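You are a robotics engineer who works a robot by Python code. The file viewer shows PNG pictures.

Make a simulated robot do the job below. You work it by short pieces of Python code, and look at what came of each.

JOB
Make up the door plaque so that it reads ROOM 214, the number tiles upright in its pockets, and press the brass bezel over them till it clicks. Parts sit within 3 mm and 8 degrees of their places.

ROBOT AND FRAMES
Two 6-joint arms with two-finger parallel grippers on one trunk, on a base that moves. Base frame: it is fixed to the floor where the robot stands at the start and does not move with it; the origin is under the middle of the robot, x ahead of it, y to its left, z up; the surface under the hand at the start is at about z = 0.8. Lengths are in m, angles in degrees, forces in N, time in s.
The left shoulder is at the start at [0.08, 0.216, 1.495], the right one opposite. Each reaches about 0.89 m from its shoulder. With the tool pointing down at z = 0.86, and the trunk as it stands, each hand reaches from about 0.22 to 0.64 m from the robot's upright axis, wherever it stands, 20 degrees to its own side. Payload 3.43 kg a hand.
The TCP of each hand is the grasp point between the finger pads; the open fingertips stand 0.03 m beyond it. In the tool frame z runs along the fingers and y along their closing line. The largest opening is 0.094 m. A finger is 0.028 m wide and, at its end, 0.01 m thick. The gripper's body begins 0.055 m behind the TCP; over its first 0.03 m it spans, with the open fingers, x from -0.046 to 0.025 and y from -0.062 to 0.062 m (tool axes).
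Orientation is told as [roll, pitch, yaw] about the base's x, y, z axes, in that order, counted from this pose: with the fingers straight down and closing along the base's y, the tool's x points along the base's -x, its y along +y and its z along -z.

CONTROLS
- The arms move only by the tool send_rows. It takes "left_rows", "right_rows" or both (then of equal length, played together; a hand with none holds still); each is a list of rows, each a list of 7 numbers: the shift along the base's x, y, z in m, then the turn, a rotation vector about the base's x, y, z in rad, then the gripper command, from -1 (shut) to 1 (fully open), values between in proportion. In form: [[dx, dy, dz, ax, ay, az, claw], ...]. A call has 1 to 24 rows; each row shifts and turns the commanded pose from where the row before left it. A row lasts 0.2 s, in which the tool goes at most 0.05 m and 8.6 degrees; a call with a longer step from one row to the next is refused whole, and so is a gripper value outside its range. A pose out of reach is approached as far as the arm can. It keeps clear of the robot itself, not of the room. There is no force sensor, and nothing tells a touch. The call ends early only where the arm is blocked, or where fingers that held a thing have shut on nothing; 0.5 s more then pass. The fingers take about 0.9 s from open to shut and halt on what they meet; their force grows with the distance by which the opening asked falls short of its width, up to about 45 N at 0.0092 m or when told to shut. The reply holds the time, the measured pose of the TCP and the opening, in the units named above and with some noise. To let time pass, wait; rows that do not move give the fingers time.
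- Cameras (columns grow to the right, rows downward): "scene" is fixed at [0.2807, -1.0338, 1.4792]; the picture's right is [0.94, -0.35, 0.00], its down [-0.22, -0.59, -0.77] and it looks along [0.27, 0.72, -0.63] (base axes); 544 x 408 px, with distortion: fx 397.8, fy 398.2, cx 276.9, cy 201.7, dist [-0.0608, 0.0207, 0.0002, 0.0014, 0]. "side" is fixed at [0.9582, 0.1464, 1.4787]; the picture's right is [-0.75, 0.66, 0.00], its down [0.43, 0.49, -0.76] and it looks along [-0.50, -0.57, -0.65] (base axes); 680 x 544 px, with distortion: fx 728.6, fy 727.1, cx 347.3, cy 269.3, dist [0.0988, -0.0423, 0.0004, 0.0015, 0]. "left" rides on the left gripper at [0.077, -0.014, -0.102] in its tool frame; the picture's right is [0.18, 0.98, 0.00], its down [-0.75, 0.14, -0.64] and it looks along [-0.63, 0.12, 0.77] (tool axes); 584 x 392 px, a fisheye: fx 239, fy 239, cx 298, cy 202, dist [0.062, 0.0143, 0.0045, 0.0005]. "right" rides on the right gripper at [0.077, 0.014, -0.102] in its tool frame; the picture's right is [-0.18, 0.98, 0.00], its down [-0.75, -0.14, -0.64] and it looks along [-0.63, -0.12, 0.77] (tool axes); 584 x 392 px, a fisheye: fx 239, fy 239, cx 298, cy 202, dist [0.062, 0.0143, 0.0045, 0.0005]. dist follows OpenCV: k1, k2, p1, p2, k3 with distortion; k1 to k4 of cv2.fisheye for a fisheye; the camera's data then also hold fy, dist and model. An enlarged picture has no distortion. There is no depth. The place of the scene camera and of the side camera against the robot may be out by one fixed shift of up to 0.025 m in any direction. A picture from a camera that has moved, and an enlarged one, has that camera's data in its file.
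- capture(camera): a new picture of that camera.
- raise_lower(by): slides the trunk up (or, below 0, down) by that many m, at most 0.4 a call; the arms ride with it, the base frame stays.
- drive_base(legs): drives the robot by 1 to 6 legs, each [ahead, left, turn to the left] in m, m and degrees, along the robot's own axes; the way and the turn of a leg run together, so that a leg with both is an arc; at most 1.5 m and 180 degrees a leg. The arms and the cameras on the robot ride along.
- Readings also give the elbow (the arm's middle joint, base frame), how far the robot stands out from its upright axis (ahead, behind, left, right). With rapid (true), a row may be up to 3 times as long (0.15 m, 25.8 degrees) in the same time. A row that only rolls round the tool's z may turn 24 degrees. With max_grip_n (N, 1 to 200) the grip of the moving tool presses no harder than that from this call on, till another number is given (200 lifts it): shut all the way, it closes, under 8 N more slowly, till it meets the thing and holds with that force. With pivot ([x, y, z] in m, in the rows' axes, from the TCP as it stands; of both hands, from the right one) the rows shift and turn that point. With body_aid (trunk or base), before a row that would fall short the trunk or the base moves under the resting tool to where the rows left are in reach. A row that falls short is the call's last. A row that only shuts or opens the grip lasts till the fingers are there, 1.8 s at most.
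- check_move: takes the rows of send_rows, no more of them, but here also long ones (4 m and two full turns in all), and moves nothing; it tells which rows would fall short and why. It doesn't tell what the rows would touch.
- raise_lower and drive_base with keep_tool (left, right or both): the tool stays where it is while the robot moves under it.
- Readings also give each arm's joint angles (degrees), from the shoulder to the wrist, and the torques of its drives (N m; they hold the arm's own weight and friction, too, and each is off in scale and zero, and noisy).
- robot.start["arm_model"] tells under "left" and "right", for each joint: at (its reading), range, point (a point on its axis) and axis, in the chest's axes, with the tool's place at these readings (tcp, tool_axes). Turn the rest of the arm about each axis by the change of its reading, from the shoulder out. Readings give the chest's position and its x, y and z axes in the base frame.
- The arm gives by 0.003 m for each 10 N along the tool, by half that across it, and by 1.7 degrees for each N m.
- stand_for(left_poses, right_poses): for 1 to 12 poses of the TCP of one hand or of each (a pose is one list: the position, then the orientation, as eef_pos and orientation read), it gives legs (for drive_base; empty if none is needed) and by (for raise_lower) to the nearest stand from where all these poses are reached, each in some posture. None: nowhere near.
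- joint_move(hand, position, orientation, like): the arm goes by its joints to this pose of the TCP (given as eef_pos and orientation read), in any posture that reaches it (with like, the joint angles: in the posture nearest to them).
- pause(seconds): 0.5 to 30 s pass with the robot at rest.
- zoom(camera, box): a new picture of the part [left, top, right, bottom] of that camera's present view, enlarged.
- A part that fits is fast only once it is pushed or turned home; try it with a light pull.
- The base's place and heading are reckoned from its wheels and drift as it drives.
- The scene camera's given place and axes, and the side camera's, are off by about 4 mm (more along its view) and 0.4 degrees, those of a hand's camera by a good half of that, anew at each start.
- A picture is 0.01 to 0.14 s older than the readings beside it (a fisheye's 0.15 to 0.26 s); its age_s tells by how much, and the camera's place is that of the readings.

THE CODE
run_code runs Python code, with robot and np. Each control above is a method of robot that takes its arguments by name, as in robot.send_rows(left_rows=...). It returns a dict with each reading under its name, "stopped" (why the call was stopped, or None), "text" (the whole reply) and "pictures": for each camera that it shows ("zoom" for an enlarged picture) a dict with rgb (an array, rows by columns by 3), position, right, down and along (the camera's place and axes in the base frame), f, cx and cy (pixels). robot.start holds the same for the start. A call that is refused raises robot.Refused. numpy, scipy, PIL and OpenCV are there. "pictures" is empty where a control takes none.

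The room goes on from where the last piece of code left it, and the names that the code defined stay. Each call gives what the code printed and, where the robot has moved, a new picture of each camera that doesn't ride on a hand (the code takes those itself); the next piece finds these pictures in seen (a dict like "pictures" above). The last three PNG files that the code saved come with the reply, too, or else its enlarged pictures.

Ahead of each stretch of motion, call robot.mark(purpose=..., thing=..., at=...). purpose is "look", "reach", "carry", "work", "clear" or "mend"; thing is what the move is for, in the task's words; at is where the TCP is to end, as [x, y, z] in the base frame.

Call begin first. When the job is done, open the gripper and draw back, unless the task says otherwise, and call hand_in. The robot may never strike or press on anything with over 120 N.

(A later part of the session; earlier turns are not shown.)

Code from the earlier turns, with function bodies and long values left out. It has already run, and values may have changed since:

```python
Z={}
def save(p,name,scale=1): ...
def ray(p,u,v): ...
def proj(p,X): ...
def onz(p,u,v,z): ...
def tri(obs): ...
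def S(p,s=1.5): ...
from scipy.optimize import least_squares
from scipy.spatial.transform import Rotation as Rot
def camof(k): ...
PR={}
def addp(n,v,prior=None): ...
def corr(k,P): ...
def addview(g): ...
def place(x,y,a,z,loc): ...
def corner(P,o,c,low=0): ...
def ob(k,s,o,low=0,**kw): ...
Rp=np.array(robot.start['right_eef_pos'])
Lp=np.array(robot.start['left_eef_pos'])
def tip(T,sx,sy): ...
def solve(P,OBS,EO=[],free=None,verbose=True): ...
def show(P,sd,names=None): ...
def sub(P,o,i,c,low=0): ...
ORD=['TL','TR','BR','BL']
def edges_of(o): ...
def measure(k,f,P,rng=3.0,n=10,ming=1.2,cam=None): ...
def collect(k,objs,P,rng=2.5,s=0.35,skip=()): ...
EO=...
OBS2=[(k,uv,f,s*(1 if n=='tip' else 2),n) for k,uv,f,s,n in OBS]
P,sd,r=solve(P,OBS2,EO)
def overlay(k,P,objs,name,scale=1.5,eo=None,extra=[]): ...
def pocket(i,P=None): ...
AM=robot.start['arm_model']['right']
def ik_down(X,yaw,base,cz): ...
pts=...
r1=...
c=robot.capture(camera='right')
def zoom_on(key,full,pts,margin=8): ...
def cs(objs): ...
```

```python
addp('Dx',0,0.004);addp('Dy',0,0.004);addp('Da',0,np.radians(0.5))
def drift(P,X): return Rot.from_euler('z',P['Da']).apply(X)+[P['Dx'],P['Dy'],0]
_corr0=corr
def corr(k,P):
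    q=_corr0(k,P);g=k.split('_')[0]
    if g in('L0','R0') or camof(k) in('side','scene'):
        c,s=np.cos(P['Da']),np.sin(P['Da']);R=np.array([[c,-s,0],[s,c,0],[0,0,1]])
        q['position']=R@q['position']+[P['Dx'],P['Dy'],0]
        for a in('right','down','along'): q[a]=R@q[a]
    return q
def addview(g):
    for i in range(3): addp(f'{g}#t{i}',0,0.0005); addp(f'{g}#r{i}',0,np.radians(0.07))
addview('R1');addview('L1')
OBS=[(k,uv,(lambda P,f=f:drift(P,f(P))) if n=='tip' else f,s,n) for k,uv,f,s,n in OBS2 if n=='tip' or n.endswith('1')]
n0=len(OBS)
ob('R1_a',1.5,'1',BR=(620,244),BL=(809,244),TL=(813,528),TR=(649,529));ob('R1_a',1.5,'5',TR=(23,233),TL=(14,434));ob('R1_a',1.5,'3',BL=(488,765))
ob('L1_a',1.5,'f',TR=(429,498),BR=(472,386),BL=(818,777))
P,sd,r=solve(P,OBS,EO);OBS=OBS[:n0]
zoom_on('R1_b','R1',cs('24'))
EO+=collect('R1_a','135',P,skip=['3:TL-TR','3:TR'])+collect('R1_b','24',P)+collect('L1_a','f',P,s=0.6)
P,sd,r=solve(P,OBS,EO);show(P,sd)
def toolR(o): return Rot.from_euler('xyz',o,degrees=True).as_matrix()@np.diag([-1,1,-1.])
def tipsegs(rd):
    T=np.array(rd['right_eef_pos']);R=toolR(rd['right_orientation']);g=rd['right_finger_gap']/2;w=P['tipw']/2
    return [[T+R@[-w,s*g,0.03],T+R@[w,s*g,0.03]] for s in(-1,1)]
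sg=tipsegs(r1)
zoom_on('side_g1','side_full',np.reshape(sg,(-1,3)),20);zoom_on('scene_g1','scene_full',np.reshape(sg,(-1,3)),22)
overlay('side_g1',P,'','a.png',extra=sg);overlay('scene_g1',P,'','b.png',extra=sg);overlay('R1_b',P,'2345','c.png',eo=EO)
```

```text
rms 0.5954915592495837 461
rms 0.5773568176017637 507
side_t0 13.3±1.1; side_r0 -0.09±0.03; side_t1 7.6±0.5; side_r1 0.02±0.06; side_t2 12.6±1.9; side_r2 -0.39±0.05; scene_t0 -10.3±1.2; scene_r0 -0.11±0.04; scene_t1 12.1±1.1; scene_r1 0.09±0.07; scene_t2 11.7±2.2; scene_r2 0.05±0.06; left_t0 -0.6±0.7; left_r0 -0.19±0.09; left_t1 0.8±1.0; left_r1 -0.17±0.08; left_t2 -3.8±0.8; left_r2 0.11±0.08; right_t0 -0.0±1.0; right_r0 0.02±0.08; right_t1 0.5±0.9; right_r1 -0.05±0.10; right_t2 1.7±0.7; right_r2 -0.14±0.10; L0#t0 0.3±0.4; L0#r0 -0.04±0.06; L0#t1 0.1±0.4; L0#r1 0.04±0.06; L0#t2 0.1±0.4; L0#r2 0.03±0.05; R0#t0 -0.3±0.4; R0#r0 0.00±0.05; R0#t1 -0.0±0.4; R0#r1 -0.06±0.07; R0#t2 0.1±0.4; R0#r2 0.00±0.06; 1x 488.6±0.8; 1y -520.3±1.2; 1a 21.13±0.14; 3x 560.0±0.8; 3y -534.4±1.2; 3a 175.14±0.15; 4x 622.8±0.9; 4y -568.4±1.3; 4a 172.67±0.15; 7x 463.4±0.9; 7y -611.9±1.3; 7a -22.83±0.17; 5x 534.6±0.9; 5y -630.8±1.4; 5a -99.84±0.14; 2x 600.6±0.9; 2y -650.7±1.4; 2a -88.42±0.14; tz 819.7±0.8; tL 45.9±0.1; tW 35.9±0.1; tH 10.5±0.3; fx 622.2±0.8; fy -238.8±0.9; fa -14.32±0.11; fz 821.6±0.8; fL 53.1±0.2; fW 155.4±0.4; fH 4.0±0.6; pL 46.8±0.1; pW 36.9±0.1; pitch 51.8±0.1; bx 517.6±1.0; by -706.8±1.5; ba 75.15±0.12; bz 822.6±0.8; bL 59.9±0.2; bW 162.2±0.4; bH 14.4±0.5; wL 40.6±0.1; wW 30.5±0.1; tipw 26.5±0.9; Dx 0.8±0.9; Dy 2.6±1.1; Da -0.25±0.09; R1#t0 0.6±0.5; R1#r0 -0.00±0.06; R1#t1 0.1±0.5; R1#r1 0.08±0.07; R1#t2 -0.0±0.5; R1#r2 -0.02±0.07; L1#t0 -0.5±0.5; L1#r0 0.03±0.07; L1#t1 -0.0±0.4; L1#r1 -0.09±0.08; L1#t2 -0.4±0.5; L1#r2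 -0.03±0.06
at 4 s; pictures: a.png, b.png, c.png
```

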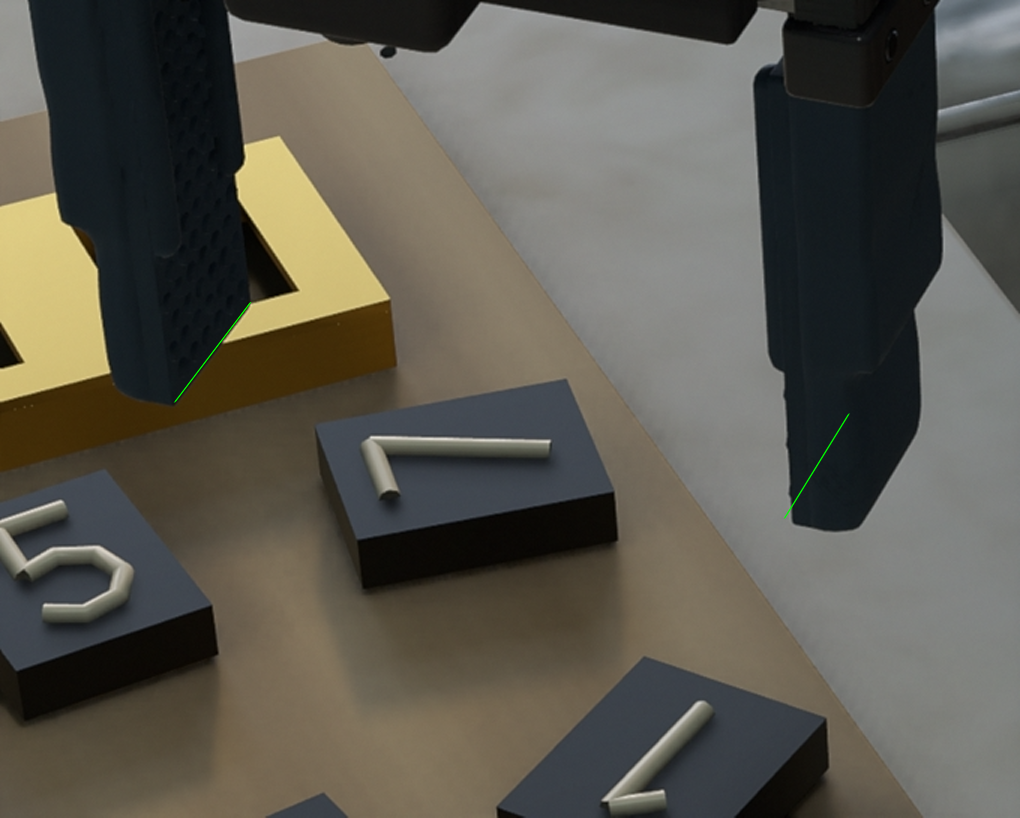

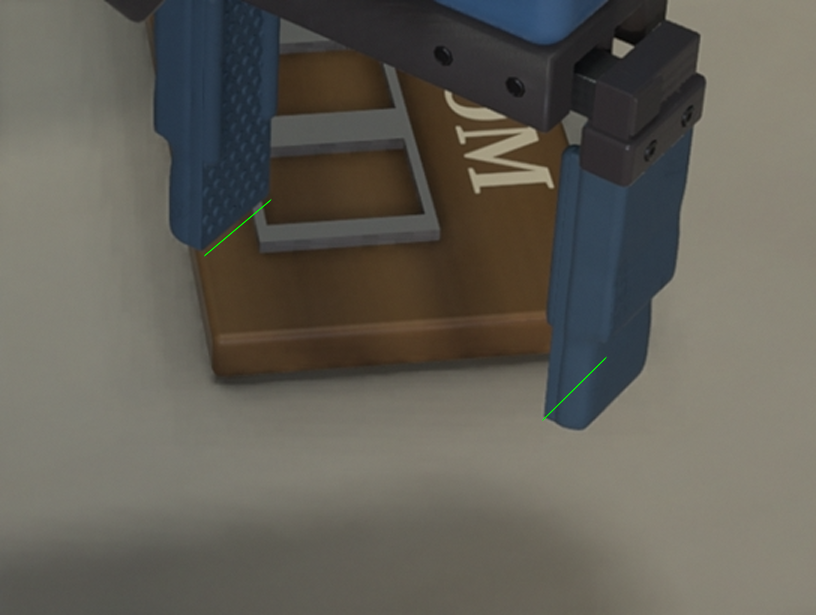

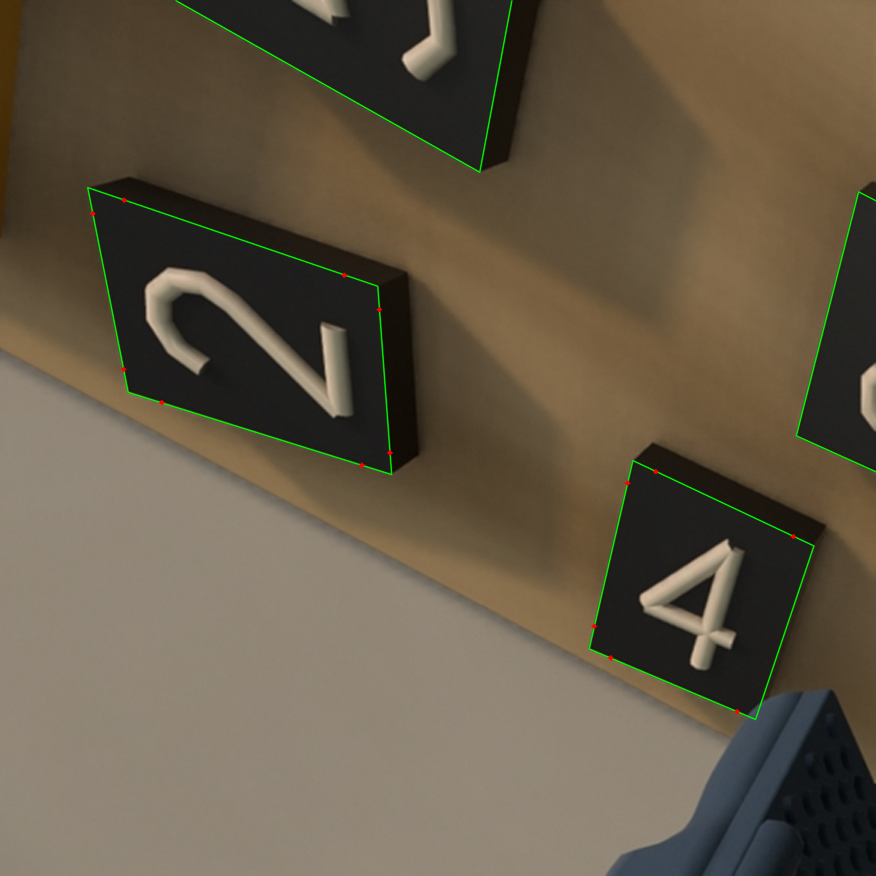

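```python
def tipob(k,uv,rd,sx,sy,s=1.5,sig=2.5):
    T=np.array(rd['right_eef_pos']);R=toolR(rd['right_orientation']);g=rd['right_finger_gap']/2
    OBS.append((k,S(uv,s),lambda P:T+R@[sx*P['tipw']/2,sy*g,0.03],sig,'tip'))
tipob('side_g1',(174,405),r1,-1,-1);tipob('side_g1',(251,306),r1,1,-1);tipob('side_g1',(791,523),r1,-1,1)
tipob('scene_g1',(202,250),r1,1,1,sig=1.5);tipob('scene_g1',(268,194),r1,-1,1,sig=1.5);tipob('scene_g1',(545,416),r1,1,-1,sig=1.5)
P,sd,r=solve(P,OBS,EO);show(P,sd,['1x','1y','1a','tz','fx','fy','fa','fz'])
from scipy.interpolate import PchipInterpolator
CMD=np.array([*r1['right_eef_pos'],31.7,0.094])   # x y z yaw gap
def claw(g): return float(np.clip(g/0.047-1,-1,1))
def rows_of(path,start):
    rows=[];prev=start
    for p in path:
        d=p-prev;rows.append([float(d[0]),float(d[1]),float(d[2]),0.,0.,float(np.radians(d[3])),claw(p[4])]);prev=p
    return rows
def sm(t,a,b,ramp=0.3):
    u=np.clip((t-a)/(b-a),0,1);v=1/(1-ramp)
    return np.where(u<ramp,v*u*u/(2*ramp),np.where(u>1-ramp,1-v*(1-u)**2/(2*ramp),v*(u-ramp/2)))
def arc(goal,n,ztop=None,xy=(0,1),up=(0,0.35),dn=(0.6,1),gw=None,yw=None,start=None):
    s=CMD if start is None else start;g=np.array(goal,float);t=np.arange(1,n+1)/n
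    out=np.zeros((n,5));h=sm(t,*xy)
    out[:,0]=s[0]+(g[0]-s[0])*h;out[:,1]=s[1]+(g[1]-s[1])*h;out[:,3]=s[3]+(g[3]-s[3])*sm(t,*(yw or xy),ramp=0.15)
    out[:,2]=s[2]+(g[2]-s[2])*sm(t,0,1,0.4) if ztop is None else s[2]+(ztop-s[2])*sm(t,*up,0.45)+(g[2]-ztop)*sm(t,*dn,0.45)
    out[:,4]=s[4]+(g[4]-s[4])*sm(t,*(gw or xy),0.05)
    return out
LOG=[]
def run(path,**kw):
    global CMD,rd
    path=np.atleast_2d(np.array(path,float))
    for i in range(0,len(path),24):
        ch=path[i:i+24];rd=robot.send_rows(right_rows=rows_of(ch,CMD),**kw);CMD=ch[-1].copy()
        LOG.append((CMD.copy(),{k:v for k,v in rd.items() if k not in('pictures',)}))
        print('t',rd['t'],'cmd',CMD,'\n  meas',rd['right_eef_pos'],rd['right_orientation'],rd['right_finger_gap'],'err mm',(np.array(rd['right_eef_pos'])-CMD[:3])*1000,'\n  tq',rd['right_joint torques'],'q',rd['right_joint angles'],'chest',rd['chest position'],rd['stopped'])
        if rd['stopped']: print(rd['text']);raise RuntimeError('stopped')
    return rd
ZG=P['tz']-0.0063+0.03
goal=[P['1x'],P['1y'],ZG,np.degrees(P['1a']),0.054]
path=arc(goal,9,xy=(0,0.65));print(path)
print(robot.check_move(right_rows=rows_of(path,CMD))['text'])
robot.mark(purpose='reach',thing='number tile 1',at=[float(v) for v in goal[:3]])
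run(path);print(rd['pictures'].keys())
def look(n,objs,pts=None,fixed=True,margin=14):
    g=f'R{n}';Z[g]=robot.capture(camera='right')['pictures']['right'];addview(g);RD[n]=rd
    pts=cs(objs) if pts is None else pts;sg=tipsegs(rd)
    zoom_on(g+'_a',g,pts,margin);overlay(g+'_a',P,objs,'a.png',extra=sg)
    if fixed:
        zoom_on(f'side_g{n}','side_full',pts,30);zoom_on(f'scene_g{n}','scene_full',pts,24)
        overlay(f'side_g{n}',P,objs,'b.png',extra=sg);overlay(f'scene_g{n}',P,objs,'c.png',extra=sg)
RD={}
look(2,'1')
```

```text
rms 0.5849811402726769 519
1x 488.2±0.3; 1y -521.5±0.4; 1a 21.09±0.14; tz 819.4±0.4; fx 621.9±0.5; fy -240.0±0.5; fa -14.35±0.10; fz 821.3±0.4
[[ 0.5379 -0.4777  0.9674 30.5029  0.0879]
 [ 0.527  -0.4873  0.9576 28.3701  0.0807]
 [ 0.5139 -0.4988  0.9412 26.2373  0.0735]
 [ 0.5009 -0.5103  0.9187 24.1044  0.0663]
 [ 0.4909 -0.5191  0.8951 21.9725  0.0591]
 [ 0.4882 -0.5215  0.8726 21.0945  0.054 ]
 [ 0.4882 -0.5215  0.8562 21.0945  0.054 ]
 [ 0.4882 -0.5215  0.8464 21.0945  0.054 ]
 [ 0.4882 -0.5215  0.8431 21.0945  0.054 ]]
every row is in reach
t 6.2 cmd [ 0.4882 -0.5215  0.8431 21.0945  0.054 ] 
  meas [0.4893, -0.5208, 0.8432] [0.0, 0.1, 21.2] 0.0538 err mm [1.1032 0.6623 0.1022] 
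  tq [0.02, 6.64, -0.33, 6.6, 0.01, 0.02, -0.01] q [55.3, -2.2, 0.0, 93.0, 0.0, -90.9, -44.6] chest [-0.0055, -0.2447, 1.4448] None
dict_keys([])
at 6 s; pictures: scene, side, a.png, b.png, c.png
```

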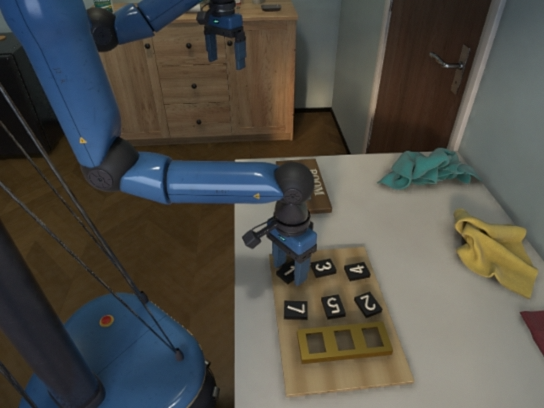

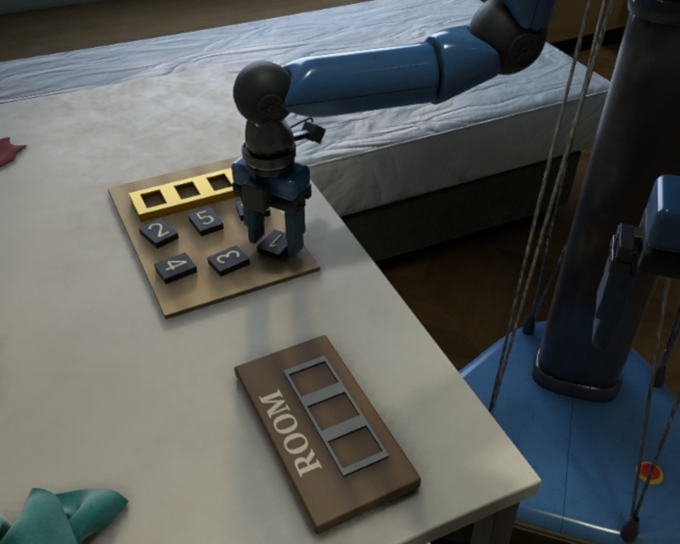

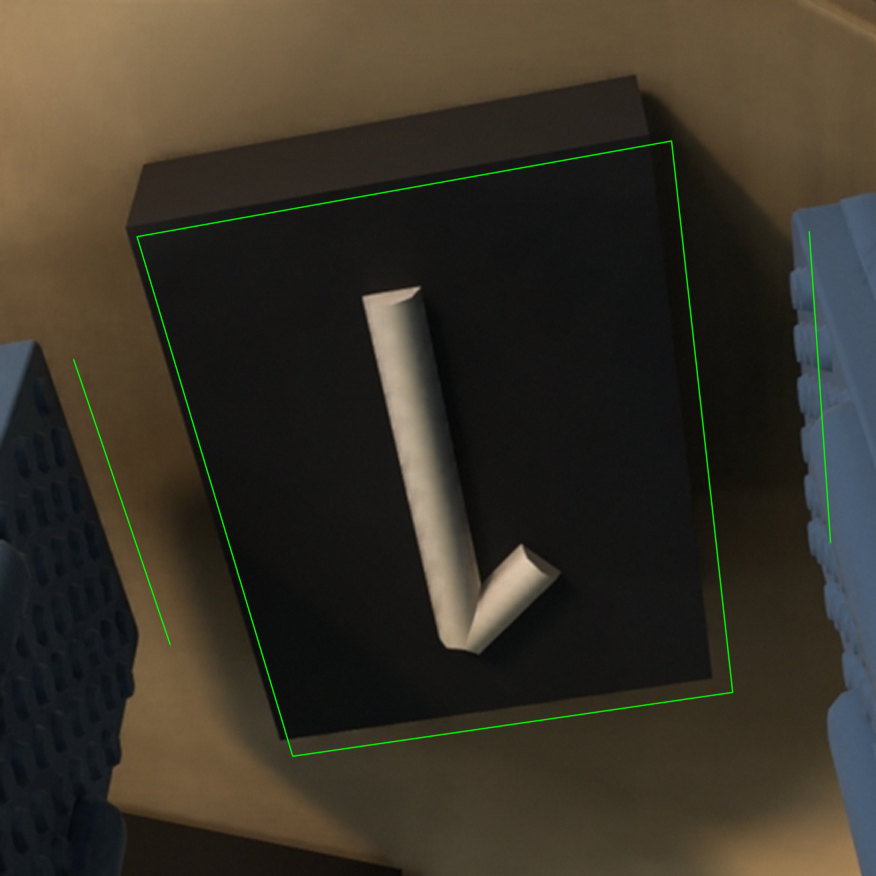

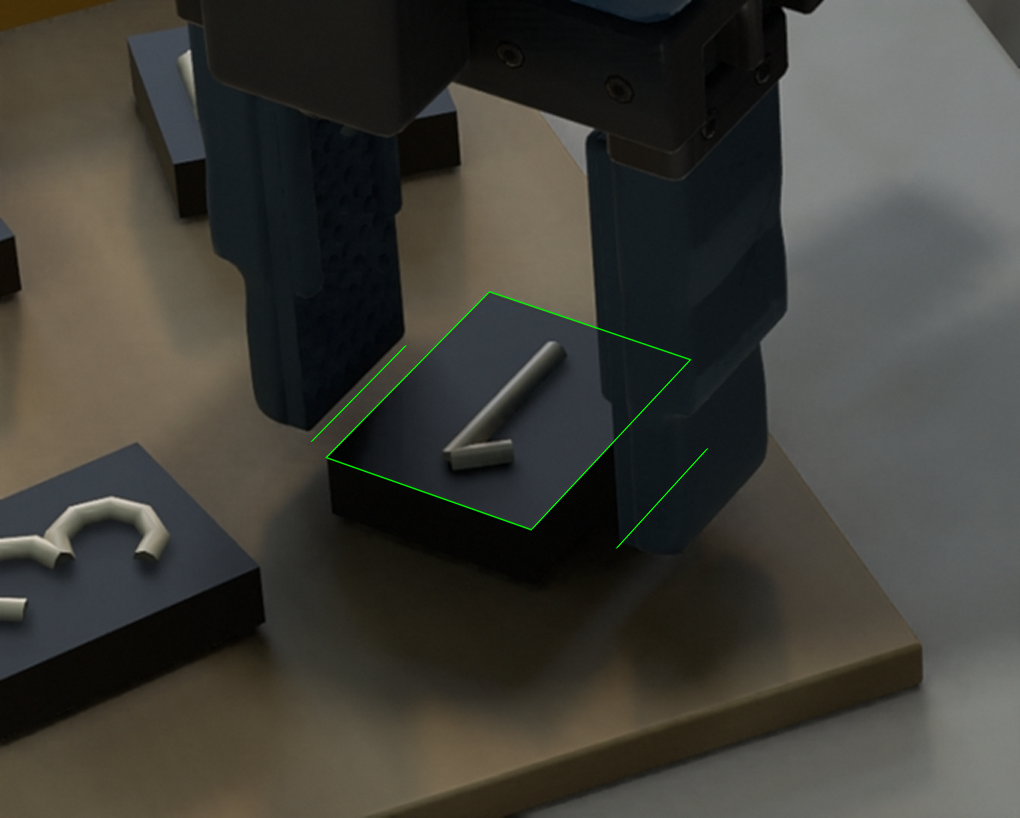

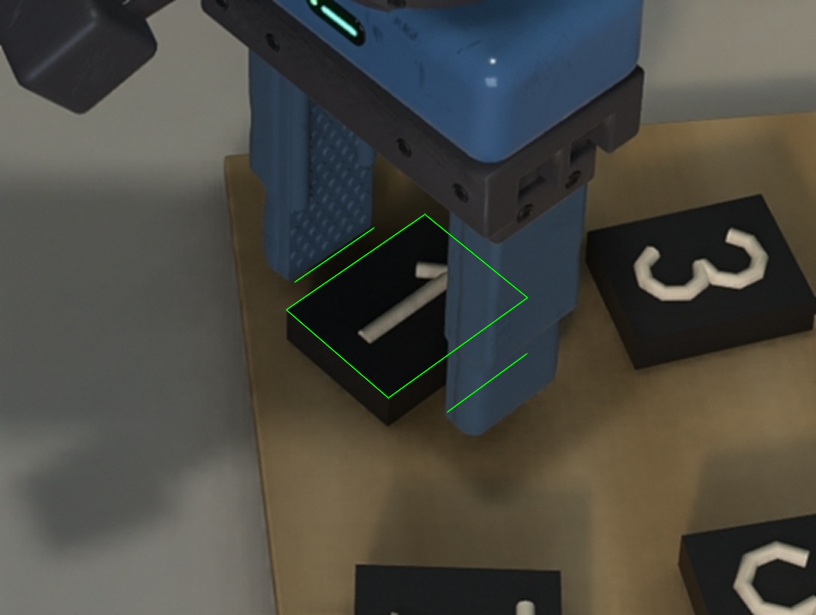

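```python
RD[1]=r1;RD[0]=robot.start
for n in (0,1,2):
    R=toolR(RD[n]['right_orientation']);print(R.T@(Z[f'R{n}']['position']-RD[n]['right_eef_pos']),R.T@Z[f'R{n}']['along'],R.T@Z[f'R{n}']['right'])
zoom_on('R2_b','R2',np.reshape(tipsegs(rd),(-1,3)),30)
def bright(k,name,s=1.5,g=0.55): save((255*(Z[k]['rgb']/255.)**g).astype(np.uint8),name,s)
bright('R2_b','a.png');bright('side_g2','b.png');save(Z['R2'],'c.png',1.5)
```

```text
[ 0.0768  0.0139 -0.1016] [-0.6307 -0.1174  0.7671] [-0.1834  0.983  -0.0005]
[ 0.076   0.0142 -0.1021] [-0.6301 -0.1187  0.7674] [-0.1829  0.9831  0.0017]
[ 0.0771  0.0126 -0.1011] [-0.6303 -0.1187  0.7672] [-0.1866  0.9824 -0.0014]
at 6 s; pictures: a.png, b.png, c.png
```

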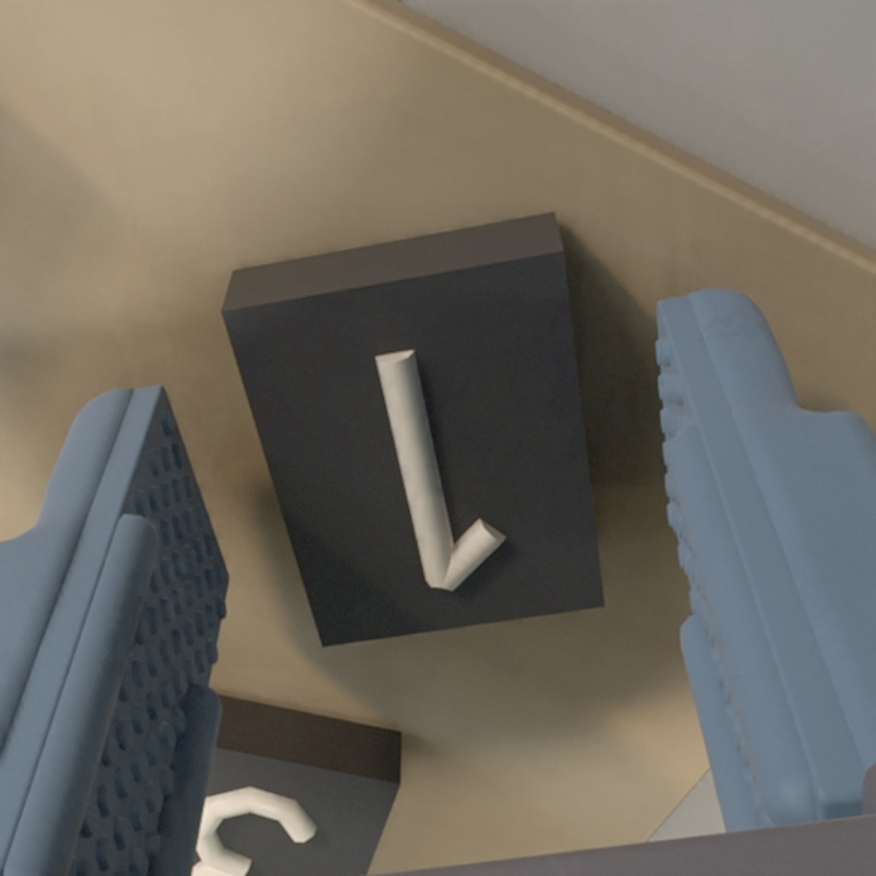

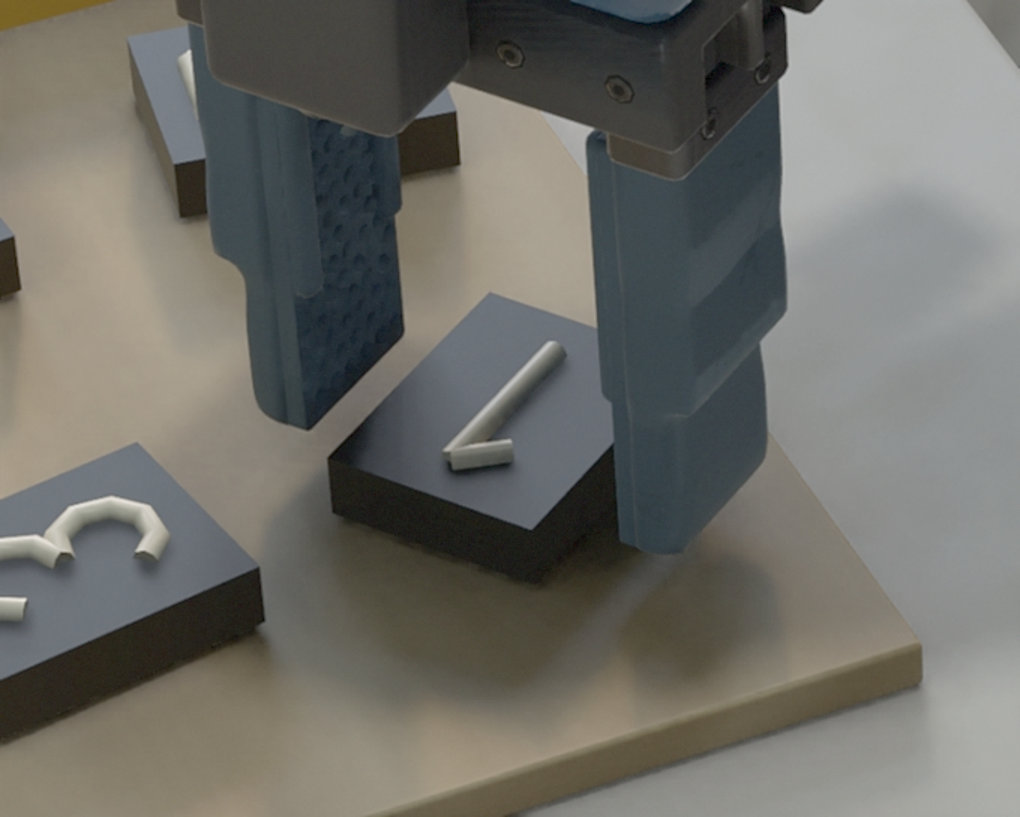

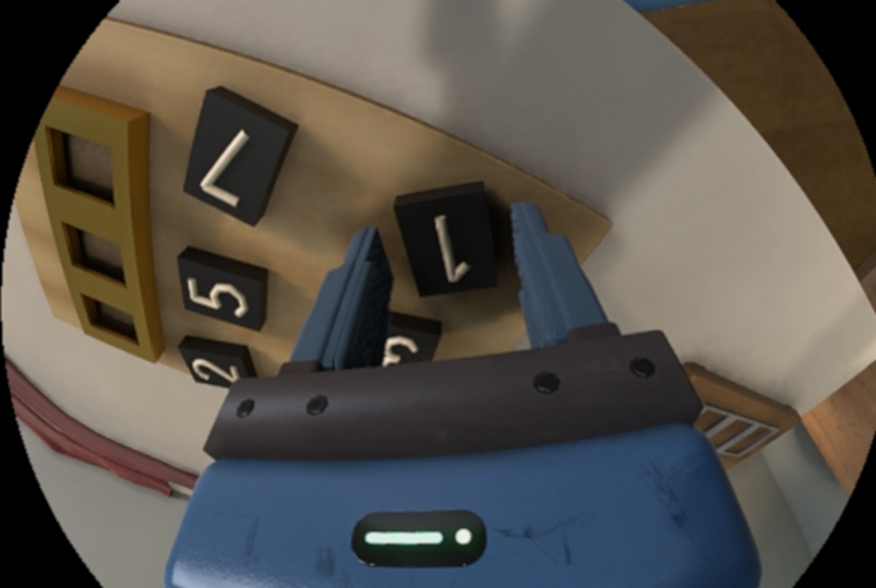

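```python
_a=np.array([-0.6304,-0.118,0.7672]);_a/=np.linalg.norm(_a);_r=np.cross(_a,[0,0,1.]);_r/=np.linalg.norm(_r);MR=np.array([_r,np.cross(_a,_r),_a]).T;MT=np.array([0.077,0.0141,-0.1018]);print(MR.T)
def addview(g):
    for i in range(3): addp(f'{g}#t{i}',0,0.0005); addp(f'{g}#r{i}',0,np.radians(0.1))
for n in list(PR):
    if '#r' in n: PR[n]=(0,np.radians(0.1))
    if '#t' in n: PR[n]=(0,0.0005)
def toolpose(n,P):
    p=Z[f'R{n}'];R=np.array([p['right'],p['down'],p['along']]).T;U,_,Vt=np.linalg.svd(R);R=U@Vt
    c=p['position']+R@[P[f'R{n}#t{i}'] for i in range(3)];R=R@Rot.from_rotvec([P[f'R{n}#r{i}'] for i in range(3)]).as_matrix()
    Rt=R@MR.T;return c-Rt@MT,Rt
addp('tipy',0.0005,0.0007);addp('tipz',0.03,0.001)
def tipob(k,uv,n,sx,sy,s=1.5,sig=1.2):
    g=RD[n]['right_finger_gap']/2
    def f(P):
        T,R=toolpose(n,P);return T+R@[sx*P['tipw']/2,sy*(g+P['tipy']),P['tipz']]
    OBS.append((k,S(uv,s),f,sig,'tip'))
def tip(T,sx,sy): return lambda P: drift(P,T+np.array([sx*P['tipw']/2,sy*(0.047+P['tipy']),-P['tipz']]))
OBS=[o for o in OBS if o[4]!='tip']
OBS+= [('side_R',S((272,567)),tip(Rp,1,-1),3,'tip'),('side_R',S((365,529)),tip(Rp,-1,-1),3,'tip'),('side_R',S((580,740)),tip(Rp,1,1),3,'tip'),
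 ('side_L',S((178,459)),tip(Lp,1,-1),4,'tip'),('side_L',S((279,396)),tip(Lp,-1,-1),4,'tip'),('side_L',S((642,762)),tip(Lp,1,1),4,'tip'),('scene_R',S((422,416),2),tip(Rp,-1,1),3,'tip')]
tipob('side_g1',(174,405),1,-1,-1);tipob('side_g1',(251,306),1,1,-1);tipob('side_g1',(791,523),1,-1,1)
tipob('scene_g1',(202,250),1,1,1);tipob('scene_g1',(268,194),1,-1,1);tipob('scene_g1',(545,416),1,1,-1)
tipob('side_g2',(308,430),2,-1,-1);tipob('side_g2',(404,334),2,1,-1);tipob('side_g2',(620,542),2,-1,1)
tipob('scene_g2',(291,282),2,1,1);tipob('scene_g2',(371,225),2,-1,1)
tipob('R2_b',(163,385),2,1,-1,sig=1.5);tipob('R2_b',(229,578),2,-1,-1,sig=3);tipob('R2_b',(657,300),2,1,1,sig=1.5)
ob('R2_b',1.5,'1',1,BR=(234,271),BL=(555,212))
EXTRA=[]
def readob(n): EXTRA.append(lambda P:(toolpose(n,P)[0]-RD[n]['right_eef_pos'])/0.0005)
readob(1);readob(2)
def solve(P,OBS,EO=[],free=None,verbose=True,extra=None):
    extra=EXTRA if extra is None else extra
    names=list(P) if free is None else free
    x0=np.array([P[n] for n in names],float)
    ks=set(o[0] for o in OBS)|set(e[0] for e in EO)
    def res(x):
        Q=dict(P);Q.update(zip(names,x));C={k:corr(k,Q) for k in ks}
        r=[(proj(C[k],f(Q))[0]-uv)/s for k,uv,f,s,_ in OBS]
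        for k,uv,f,s,_ in EO:
            a,b=proj(C[k],f(Q));d=(b-a)/np.linalg.norm(b-a)
            r.append(((uv-a)@np.array([-d[1],d[0]]))/s)
        r+=[np.atleast_1d(f(Q)) for f in extra]
        r.append(np.array([(Q[n]-PR[n][0])/PR[n][1] if n in PR else (Q[n]-P[n])/1.0 for n in names]))
        return np.concatenate(r)
    s=least_squares(res,x0,x_scale=0.001,max_nfev=4,method='trf')
    s=least_squares(res,s.x,x_scale=0.001,loss='soft_l1',f_scale=2.0,ftol=1e-4,max_nfev=8)
    Q=dict(P);Q.update(zip(names,s.x))
    sd=dict(zip(names,np.sqrt(np.diag(np.linalg.inv(s.jac.T@s.jac)))))
    if verbose: print('rms',np.sqrt(np.mean(s.fun**2)),len(s.fun))
    return Q,sd,s.fun
ob('R2_b',1.5,'1',BR=(222,313),BL=(563,253),TL=(604,606),TR=(322,646))
P,sd,r=solve(P,OBS,EO);show(P,sd)
print(toolpose(2,P))
for i,o in enumerate(OBS):
    if np.abs(r[2*i:2*i+2]).max()>1.2: print(o[0],o[4],r[2*i:2*i+2])
```

```text
[[-0.184   0.9829  0.    ]
 [-0.7541 -0.1412 -0.6414]
 [-0.6304 -0.118   0.7672]]
rms 0.6040724441905058 561
side_t0 12.2±1.1; side_r0 -0.10±0.03; side_t1 8.3±0.9; side_r1 0.05±0.06; side_t2 9.6±1.8; side_r2 -0.39±0.05; scene_t0 -10.4±1.1; scene_r0 -0.11±0.04; scene_t1 13.0±1.0; scene_r1 0.13±0.07; scene_t2 8.8±1.7; scene_r2 0.04±0.06; left_t0 0.0±0.7; left_r0 -0.17±0.10; left_t1 1.5±1.1; left_r1 -0.17±0.10; left_t2 -3.6±1.0; left_r2 0.10±0.09; right_t0 -0.6±0.3; right_r0 -0.01±0.08; right_t1 0.5±0.6; right_r1 0.03±0.09; right_t2 1.2±0.7; right_r2 -0.14±0.09; L0#t0 0.3±0.5; L0#r0 -0.08±0.09; L0#t1 0.2±0.5; L0#r1 0.04±0.08; L0#t2 -0.0±0.5; L0#r2 0.06±0.08; R0#t0 -0.4±0.5; R0#r0 0.06±0.08; R0#t1 -0.2±0.4; R0#r1 -0.17±0.10; R0#t2 0.2±0.4; R0#r2 0.01±0.09; 1x 488.8±0.3; 1y -521.3±0.4; 1a 21.15±0.13; 3x 560.5±0.3; 3y -535.4±0.4; 3a 175.18±0.15; 4x 623.6±0.4; 4y -569.5±0.5;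 4a 172.70±0.15; 7x 463.6±0.4; 7y -613.3±0.4; 7a -22.79±0.17; 5x 535.1±0.4; 5y -632.1±0.5; 5a -99.80±0.14; 2x 601.3±0.5; 2y -652.1±0.5; 2a -88.39±0.14; tz 818.3±1.0; tL 46.0±0.1; tW 36.1±0.1; tH 10.6±0.2; fx 622.7±0.6; fy -238.6±0.6; fa -14.29±0.10; fz 820.2±1.0; fL 53.3±0.1; fW 156.0±0.3; fH 4.0±0.6; pL 47.0±0.1; pW 37.0±0.1; pitch 52.0±0.1; bx 518.1±0.5; by -708.4±0.5; ba 75.20±0.11; bz 821.2±1.0; bL 60.1±0.2; bW 162.9±0.3; bH 14.4±0.5; wL 40.7±0.1; wW 30.7±0.1; tipw 27.0±0.2; Dx 0.1±1.0; Dy 2.0±1.0; Da -0.20±0.10; R1#t0 -0.1±0.3; R1#r0 0.00±0.08; R1#t1 -0.3±0.3; R1#r1 0.09±0.08; R1#t2 0.3±0.3; R1#r2 -0.00±0.08; L1#t0 -0.3±0.5; L1#r0 0.03±0.09; L1#t1 -0.1±0.5; L1#r1 -0.10±0.09; L1#t2 -0.2±0.5; L1#r2 -0.03±0.08; R2#t0 0.8±0.4; R2#r0 -0.04±0.09; R2#t1 0.2±0.3; R2#r1 0.05±0.09; R2#t2 -1.2±0.3; R2#r2 -0.03±0.09; tipy 0.8±0.1; tipz 30.6±0.9
(array([ 0.489 , -0.5216,  0.8435]), array([[-0.933 , -0.36  , -0.0012],
       [-0.36  ,  0.933 ,  0.0012],
       [ 0.0007,  0.0016, -1.    ]]))
R2_b 1BR1 [-1.5678  0.0277]
R2_b 1BL0 [ 0.7771 -1.4466]
R2_b 1TR0 [-0.144   1.7401]
at 6 s; pictures: none, as the robot has not moved
```

```python
g=CMD.copy();g[2]-=0.001;g[4]=0.044;g2=g.copy();g2[4]=0
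run([g,g2],max_grip_n=20)
assert 0.031<rd['right_finger_gap']<0.038
look(3,'1',fixed=False);bright('R3_a','d.png')
pk=pocket(0);goal=[pk[0],pk[1],0.860,np.degrees(P['fa']),0]
robot.mark(purpose='carry',thing='number tile 1',at=[float(pk[0]),float(pk[1]),0.852])
path=arc(goal,16,ztop=0.888,xy=(0.1,0.88),up=(0,0.32),dn=(0.68,1));print(path)
run(path)
look(4,'f',pts=[sub(P,'f',0,c)+[0,0,dz] for c in ORD for dz in(0,0.015)],margin=20)
```

```text
t 8.0 cmd [ 0.4882 -0.5215  0.8421 21.0945  0.    ] 
  meas [0.4892, -0.5217, 0.8425] [0.0, 0.2, 21.2] 0.0351 err mm [ 1.0032 -0.2377  0.4022] 
  tq [-0.23, 7.55, -0.37, 6.14, -0.02, 0.03, 0.02] q [55.3, -2.1, 0.0, 92.8, -0.1, -90.8, -44.6] chest [-0.0054, -0.2447, 1.4448] None
[[  0.4882  -0.5215   0.8456  21.0945   0.    ]
 [  0.4885  -0.5208   0.8562  20.9519   0.    ]
 [  0.4922  -0.513    0.8721  19.3484   0.    ]
 [  0.5     -0.4966   0.8836  16.2115   0.    ]
 [  0.512   -0.4715   0.8879  12.8761   0.    ]
 [  0.5271  -0.4396   0.888    9.5407   0.    ]
 [  0.5425  -0.4072   0.888    6.2053   0.    ]
 [  0.5579  -0.3749   0.888    2.87     0.    ]
 [  0.5733  -0.3425   0.888   -0.4654   0.    ]
 [  0.5887  -0.3101   0.888   -3.8008   0.    ]
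 [  0.6032  -0.2797   0.888   -7.1362   0.    ]
 [  0.6138  -0.2574   0.8853 -10.4715   0.    ]
 [  0.6203  -0.2437   0.8783 -13.2481   0.    ]
 [  0.6227  -0.2387   0.8686 -14.2815   0.    ]
 [  0.6227  -0.2386   0.8622 -14.2872   0.    ]
 [  0.6227  -0.2386   0.86   -14.2872   0.    ]]
t 11.0 cmd [  0.6227  -0.2386   0.86   -14.2872   0.    ] 
  meas [0.6221, -0.2399, 0.8731] [0.1, 0.2, -14.0] 0.0315 err mm [-0.6371 -1.2519 13.1   ] 
  tq [0.52, 12.53, -0.31, 6.43, 0.12, 0.05, -0.03] q [13.8, 18.6, 0.0, 71.9, 0.2, -90.7, 31.9] chest [-0.0051, -0.2444, 1.4448] stopped in row 14 (right hand): the held thing left the tool; the commanded pose is now the measured one
t: 11.0
left_eef_pos: [0.5194, 0.0321, 1.0947]
left_orientation: [0.0, 0.0, 31.9]
left_finger_gap: 0.0939
left_joint angles: [-26.8, 41.6, 0.0, 73.6, 0.0, -115.2, 26.8]
left_joint torques: [0.1, 19.48, 0.18, 6.04, -0.04, -0.01, 0.1]
left_elbow: [0.2173, 0.0055, 1.1997]
right_eef_pos: [0.6221, -0.2399, 0.8731]
right_orientation: [0.1, 0.2, -14.0]
right_finger_gap: 0.0315
right_joint angles: [13.8, 18.6, 0.0, 71.9, 0.2, -90.7, 31.9]
right_joint torques: [0.52, 12.53, -0.31, 6.43, 0.12, 0.05, -0.03]
right_elbow: [0.3199, -0.3385, 1.1139]
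right joints allow a turn about the tool's z of: [140.0, -200.0]
trunk travel left (down, up): [-0.776, 0.064]
robot x, y, heading: [-0.0045, -0.2456, 32.0]
stands out: [0.643, 0.393, 0.336, 0.379]
chest position: [-0.0051, -0.2444, 1.4448]
chest axes: [[0.8501, 0.5267, -0.0005], [-0.5267, 0.8501, 0.0001], [0.0005, 0.0002, 1.0]]
stopped in row 14 (right hand): the held thing left the tool; the commanded pose is now the measured one
Traceback (most recent call last):
  File "code17", line 8, in <module>
    run(path)
    ~~~^^^^^^
  File "code14", line 33, in run
    if rd['stopped']: print(rd['text']);raise RuntimeError('stopped')
                                        ^^^^^^^^^^^^^^^^^^^^^^^^^^^^^
RuntimeError: stopped
at 11 s; pictures: scene, side, a.png, d.png
```

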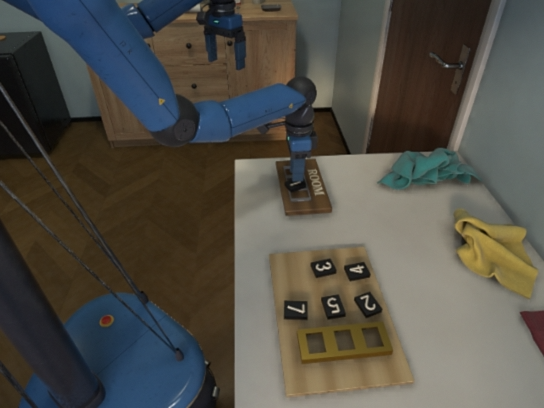

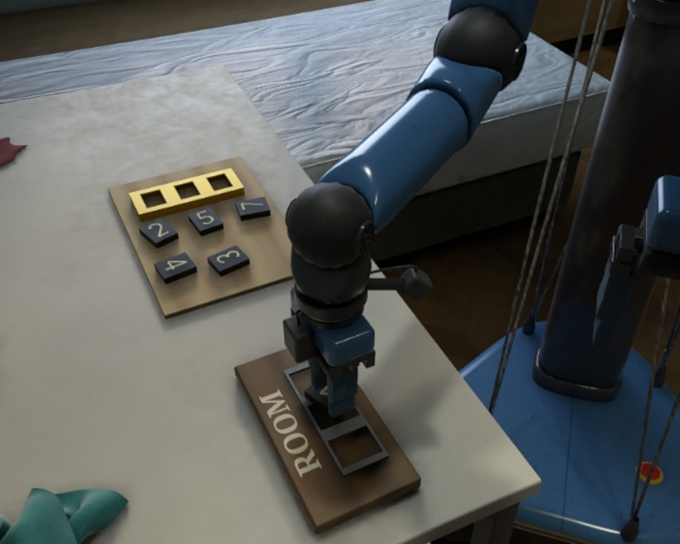

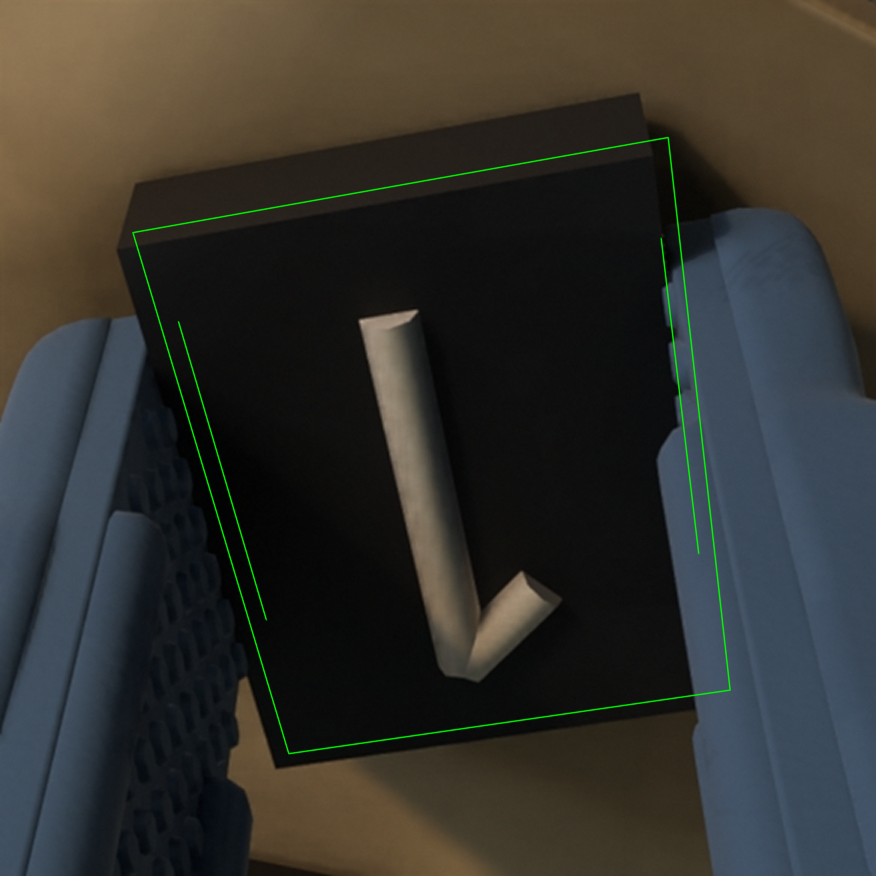

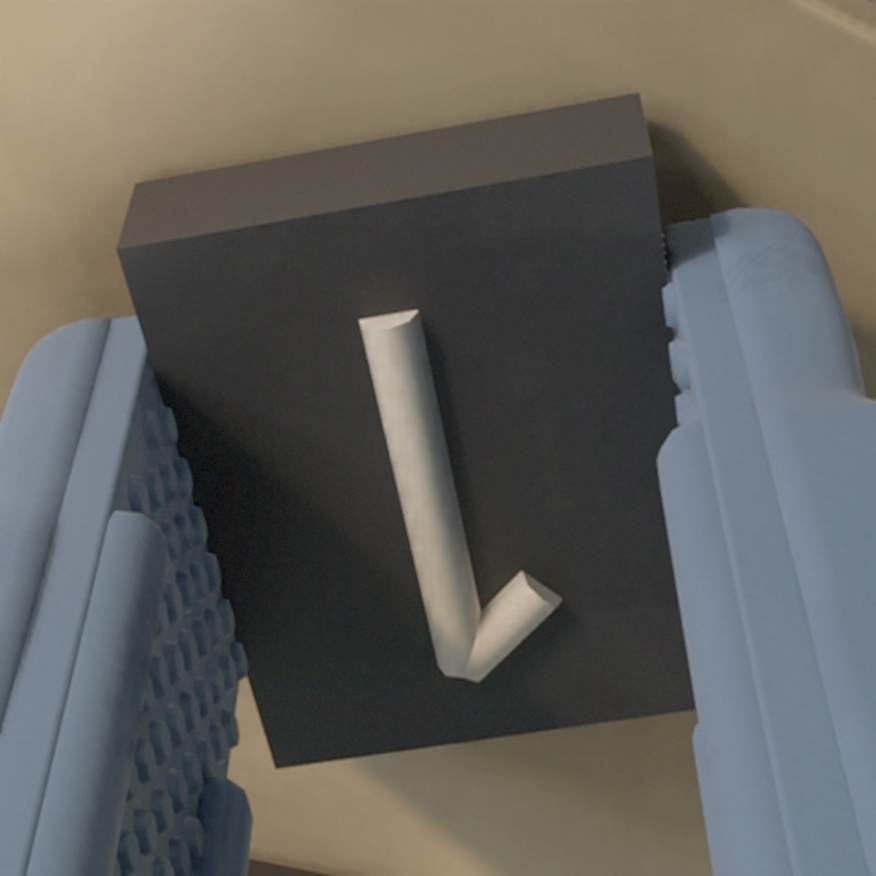

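```python
look(4,'f',pts=[sub(P,'f',0,c)+[0,0,dz] for c in ORD for dz in(0,0.03)],margin=25)
bright('R4_a','a.png');bright('side_g4','b.png');bright('scene_g4','c.png',2)
```

```text
at 13 s; pictures: a.png, b.png, c.png
```

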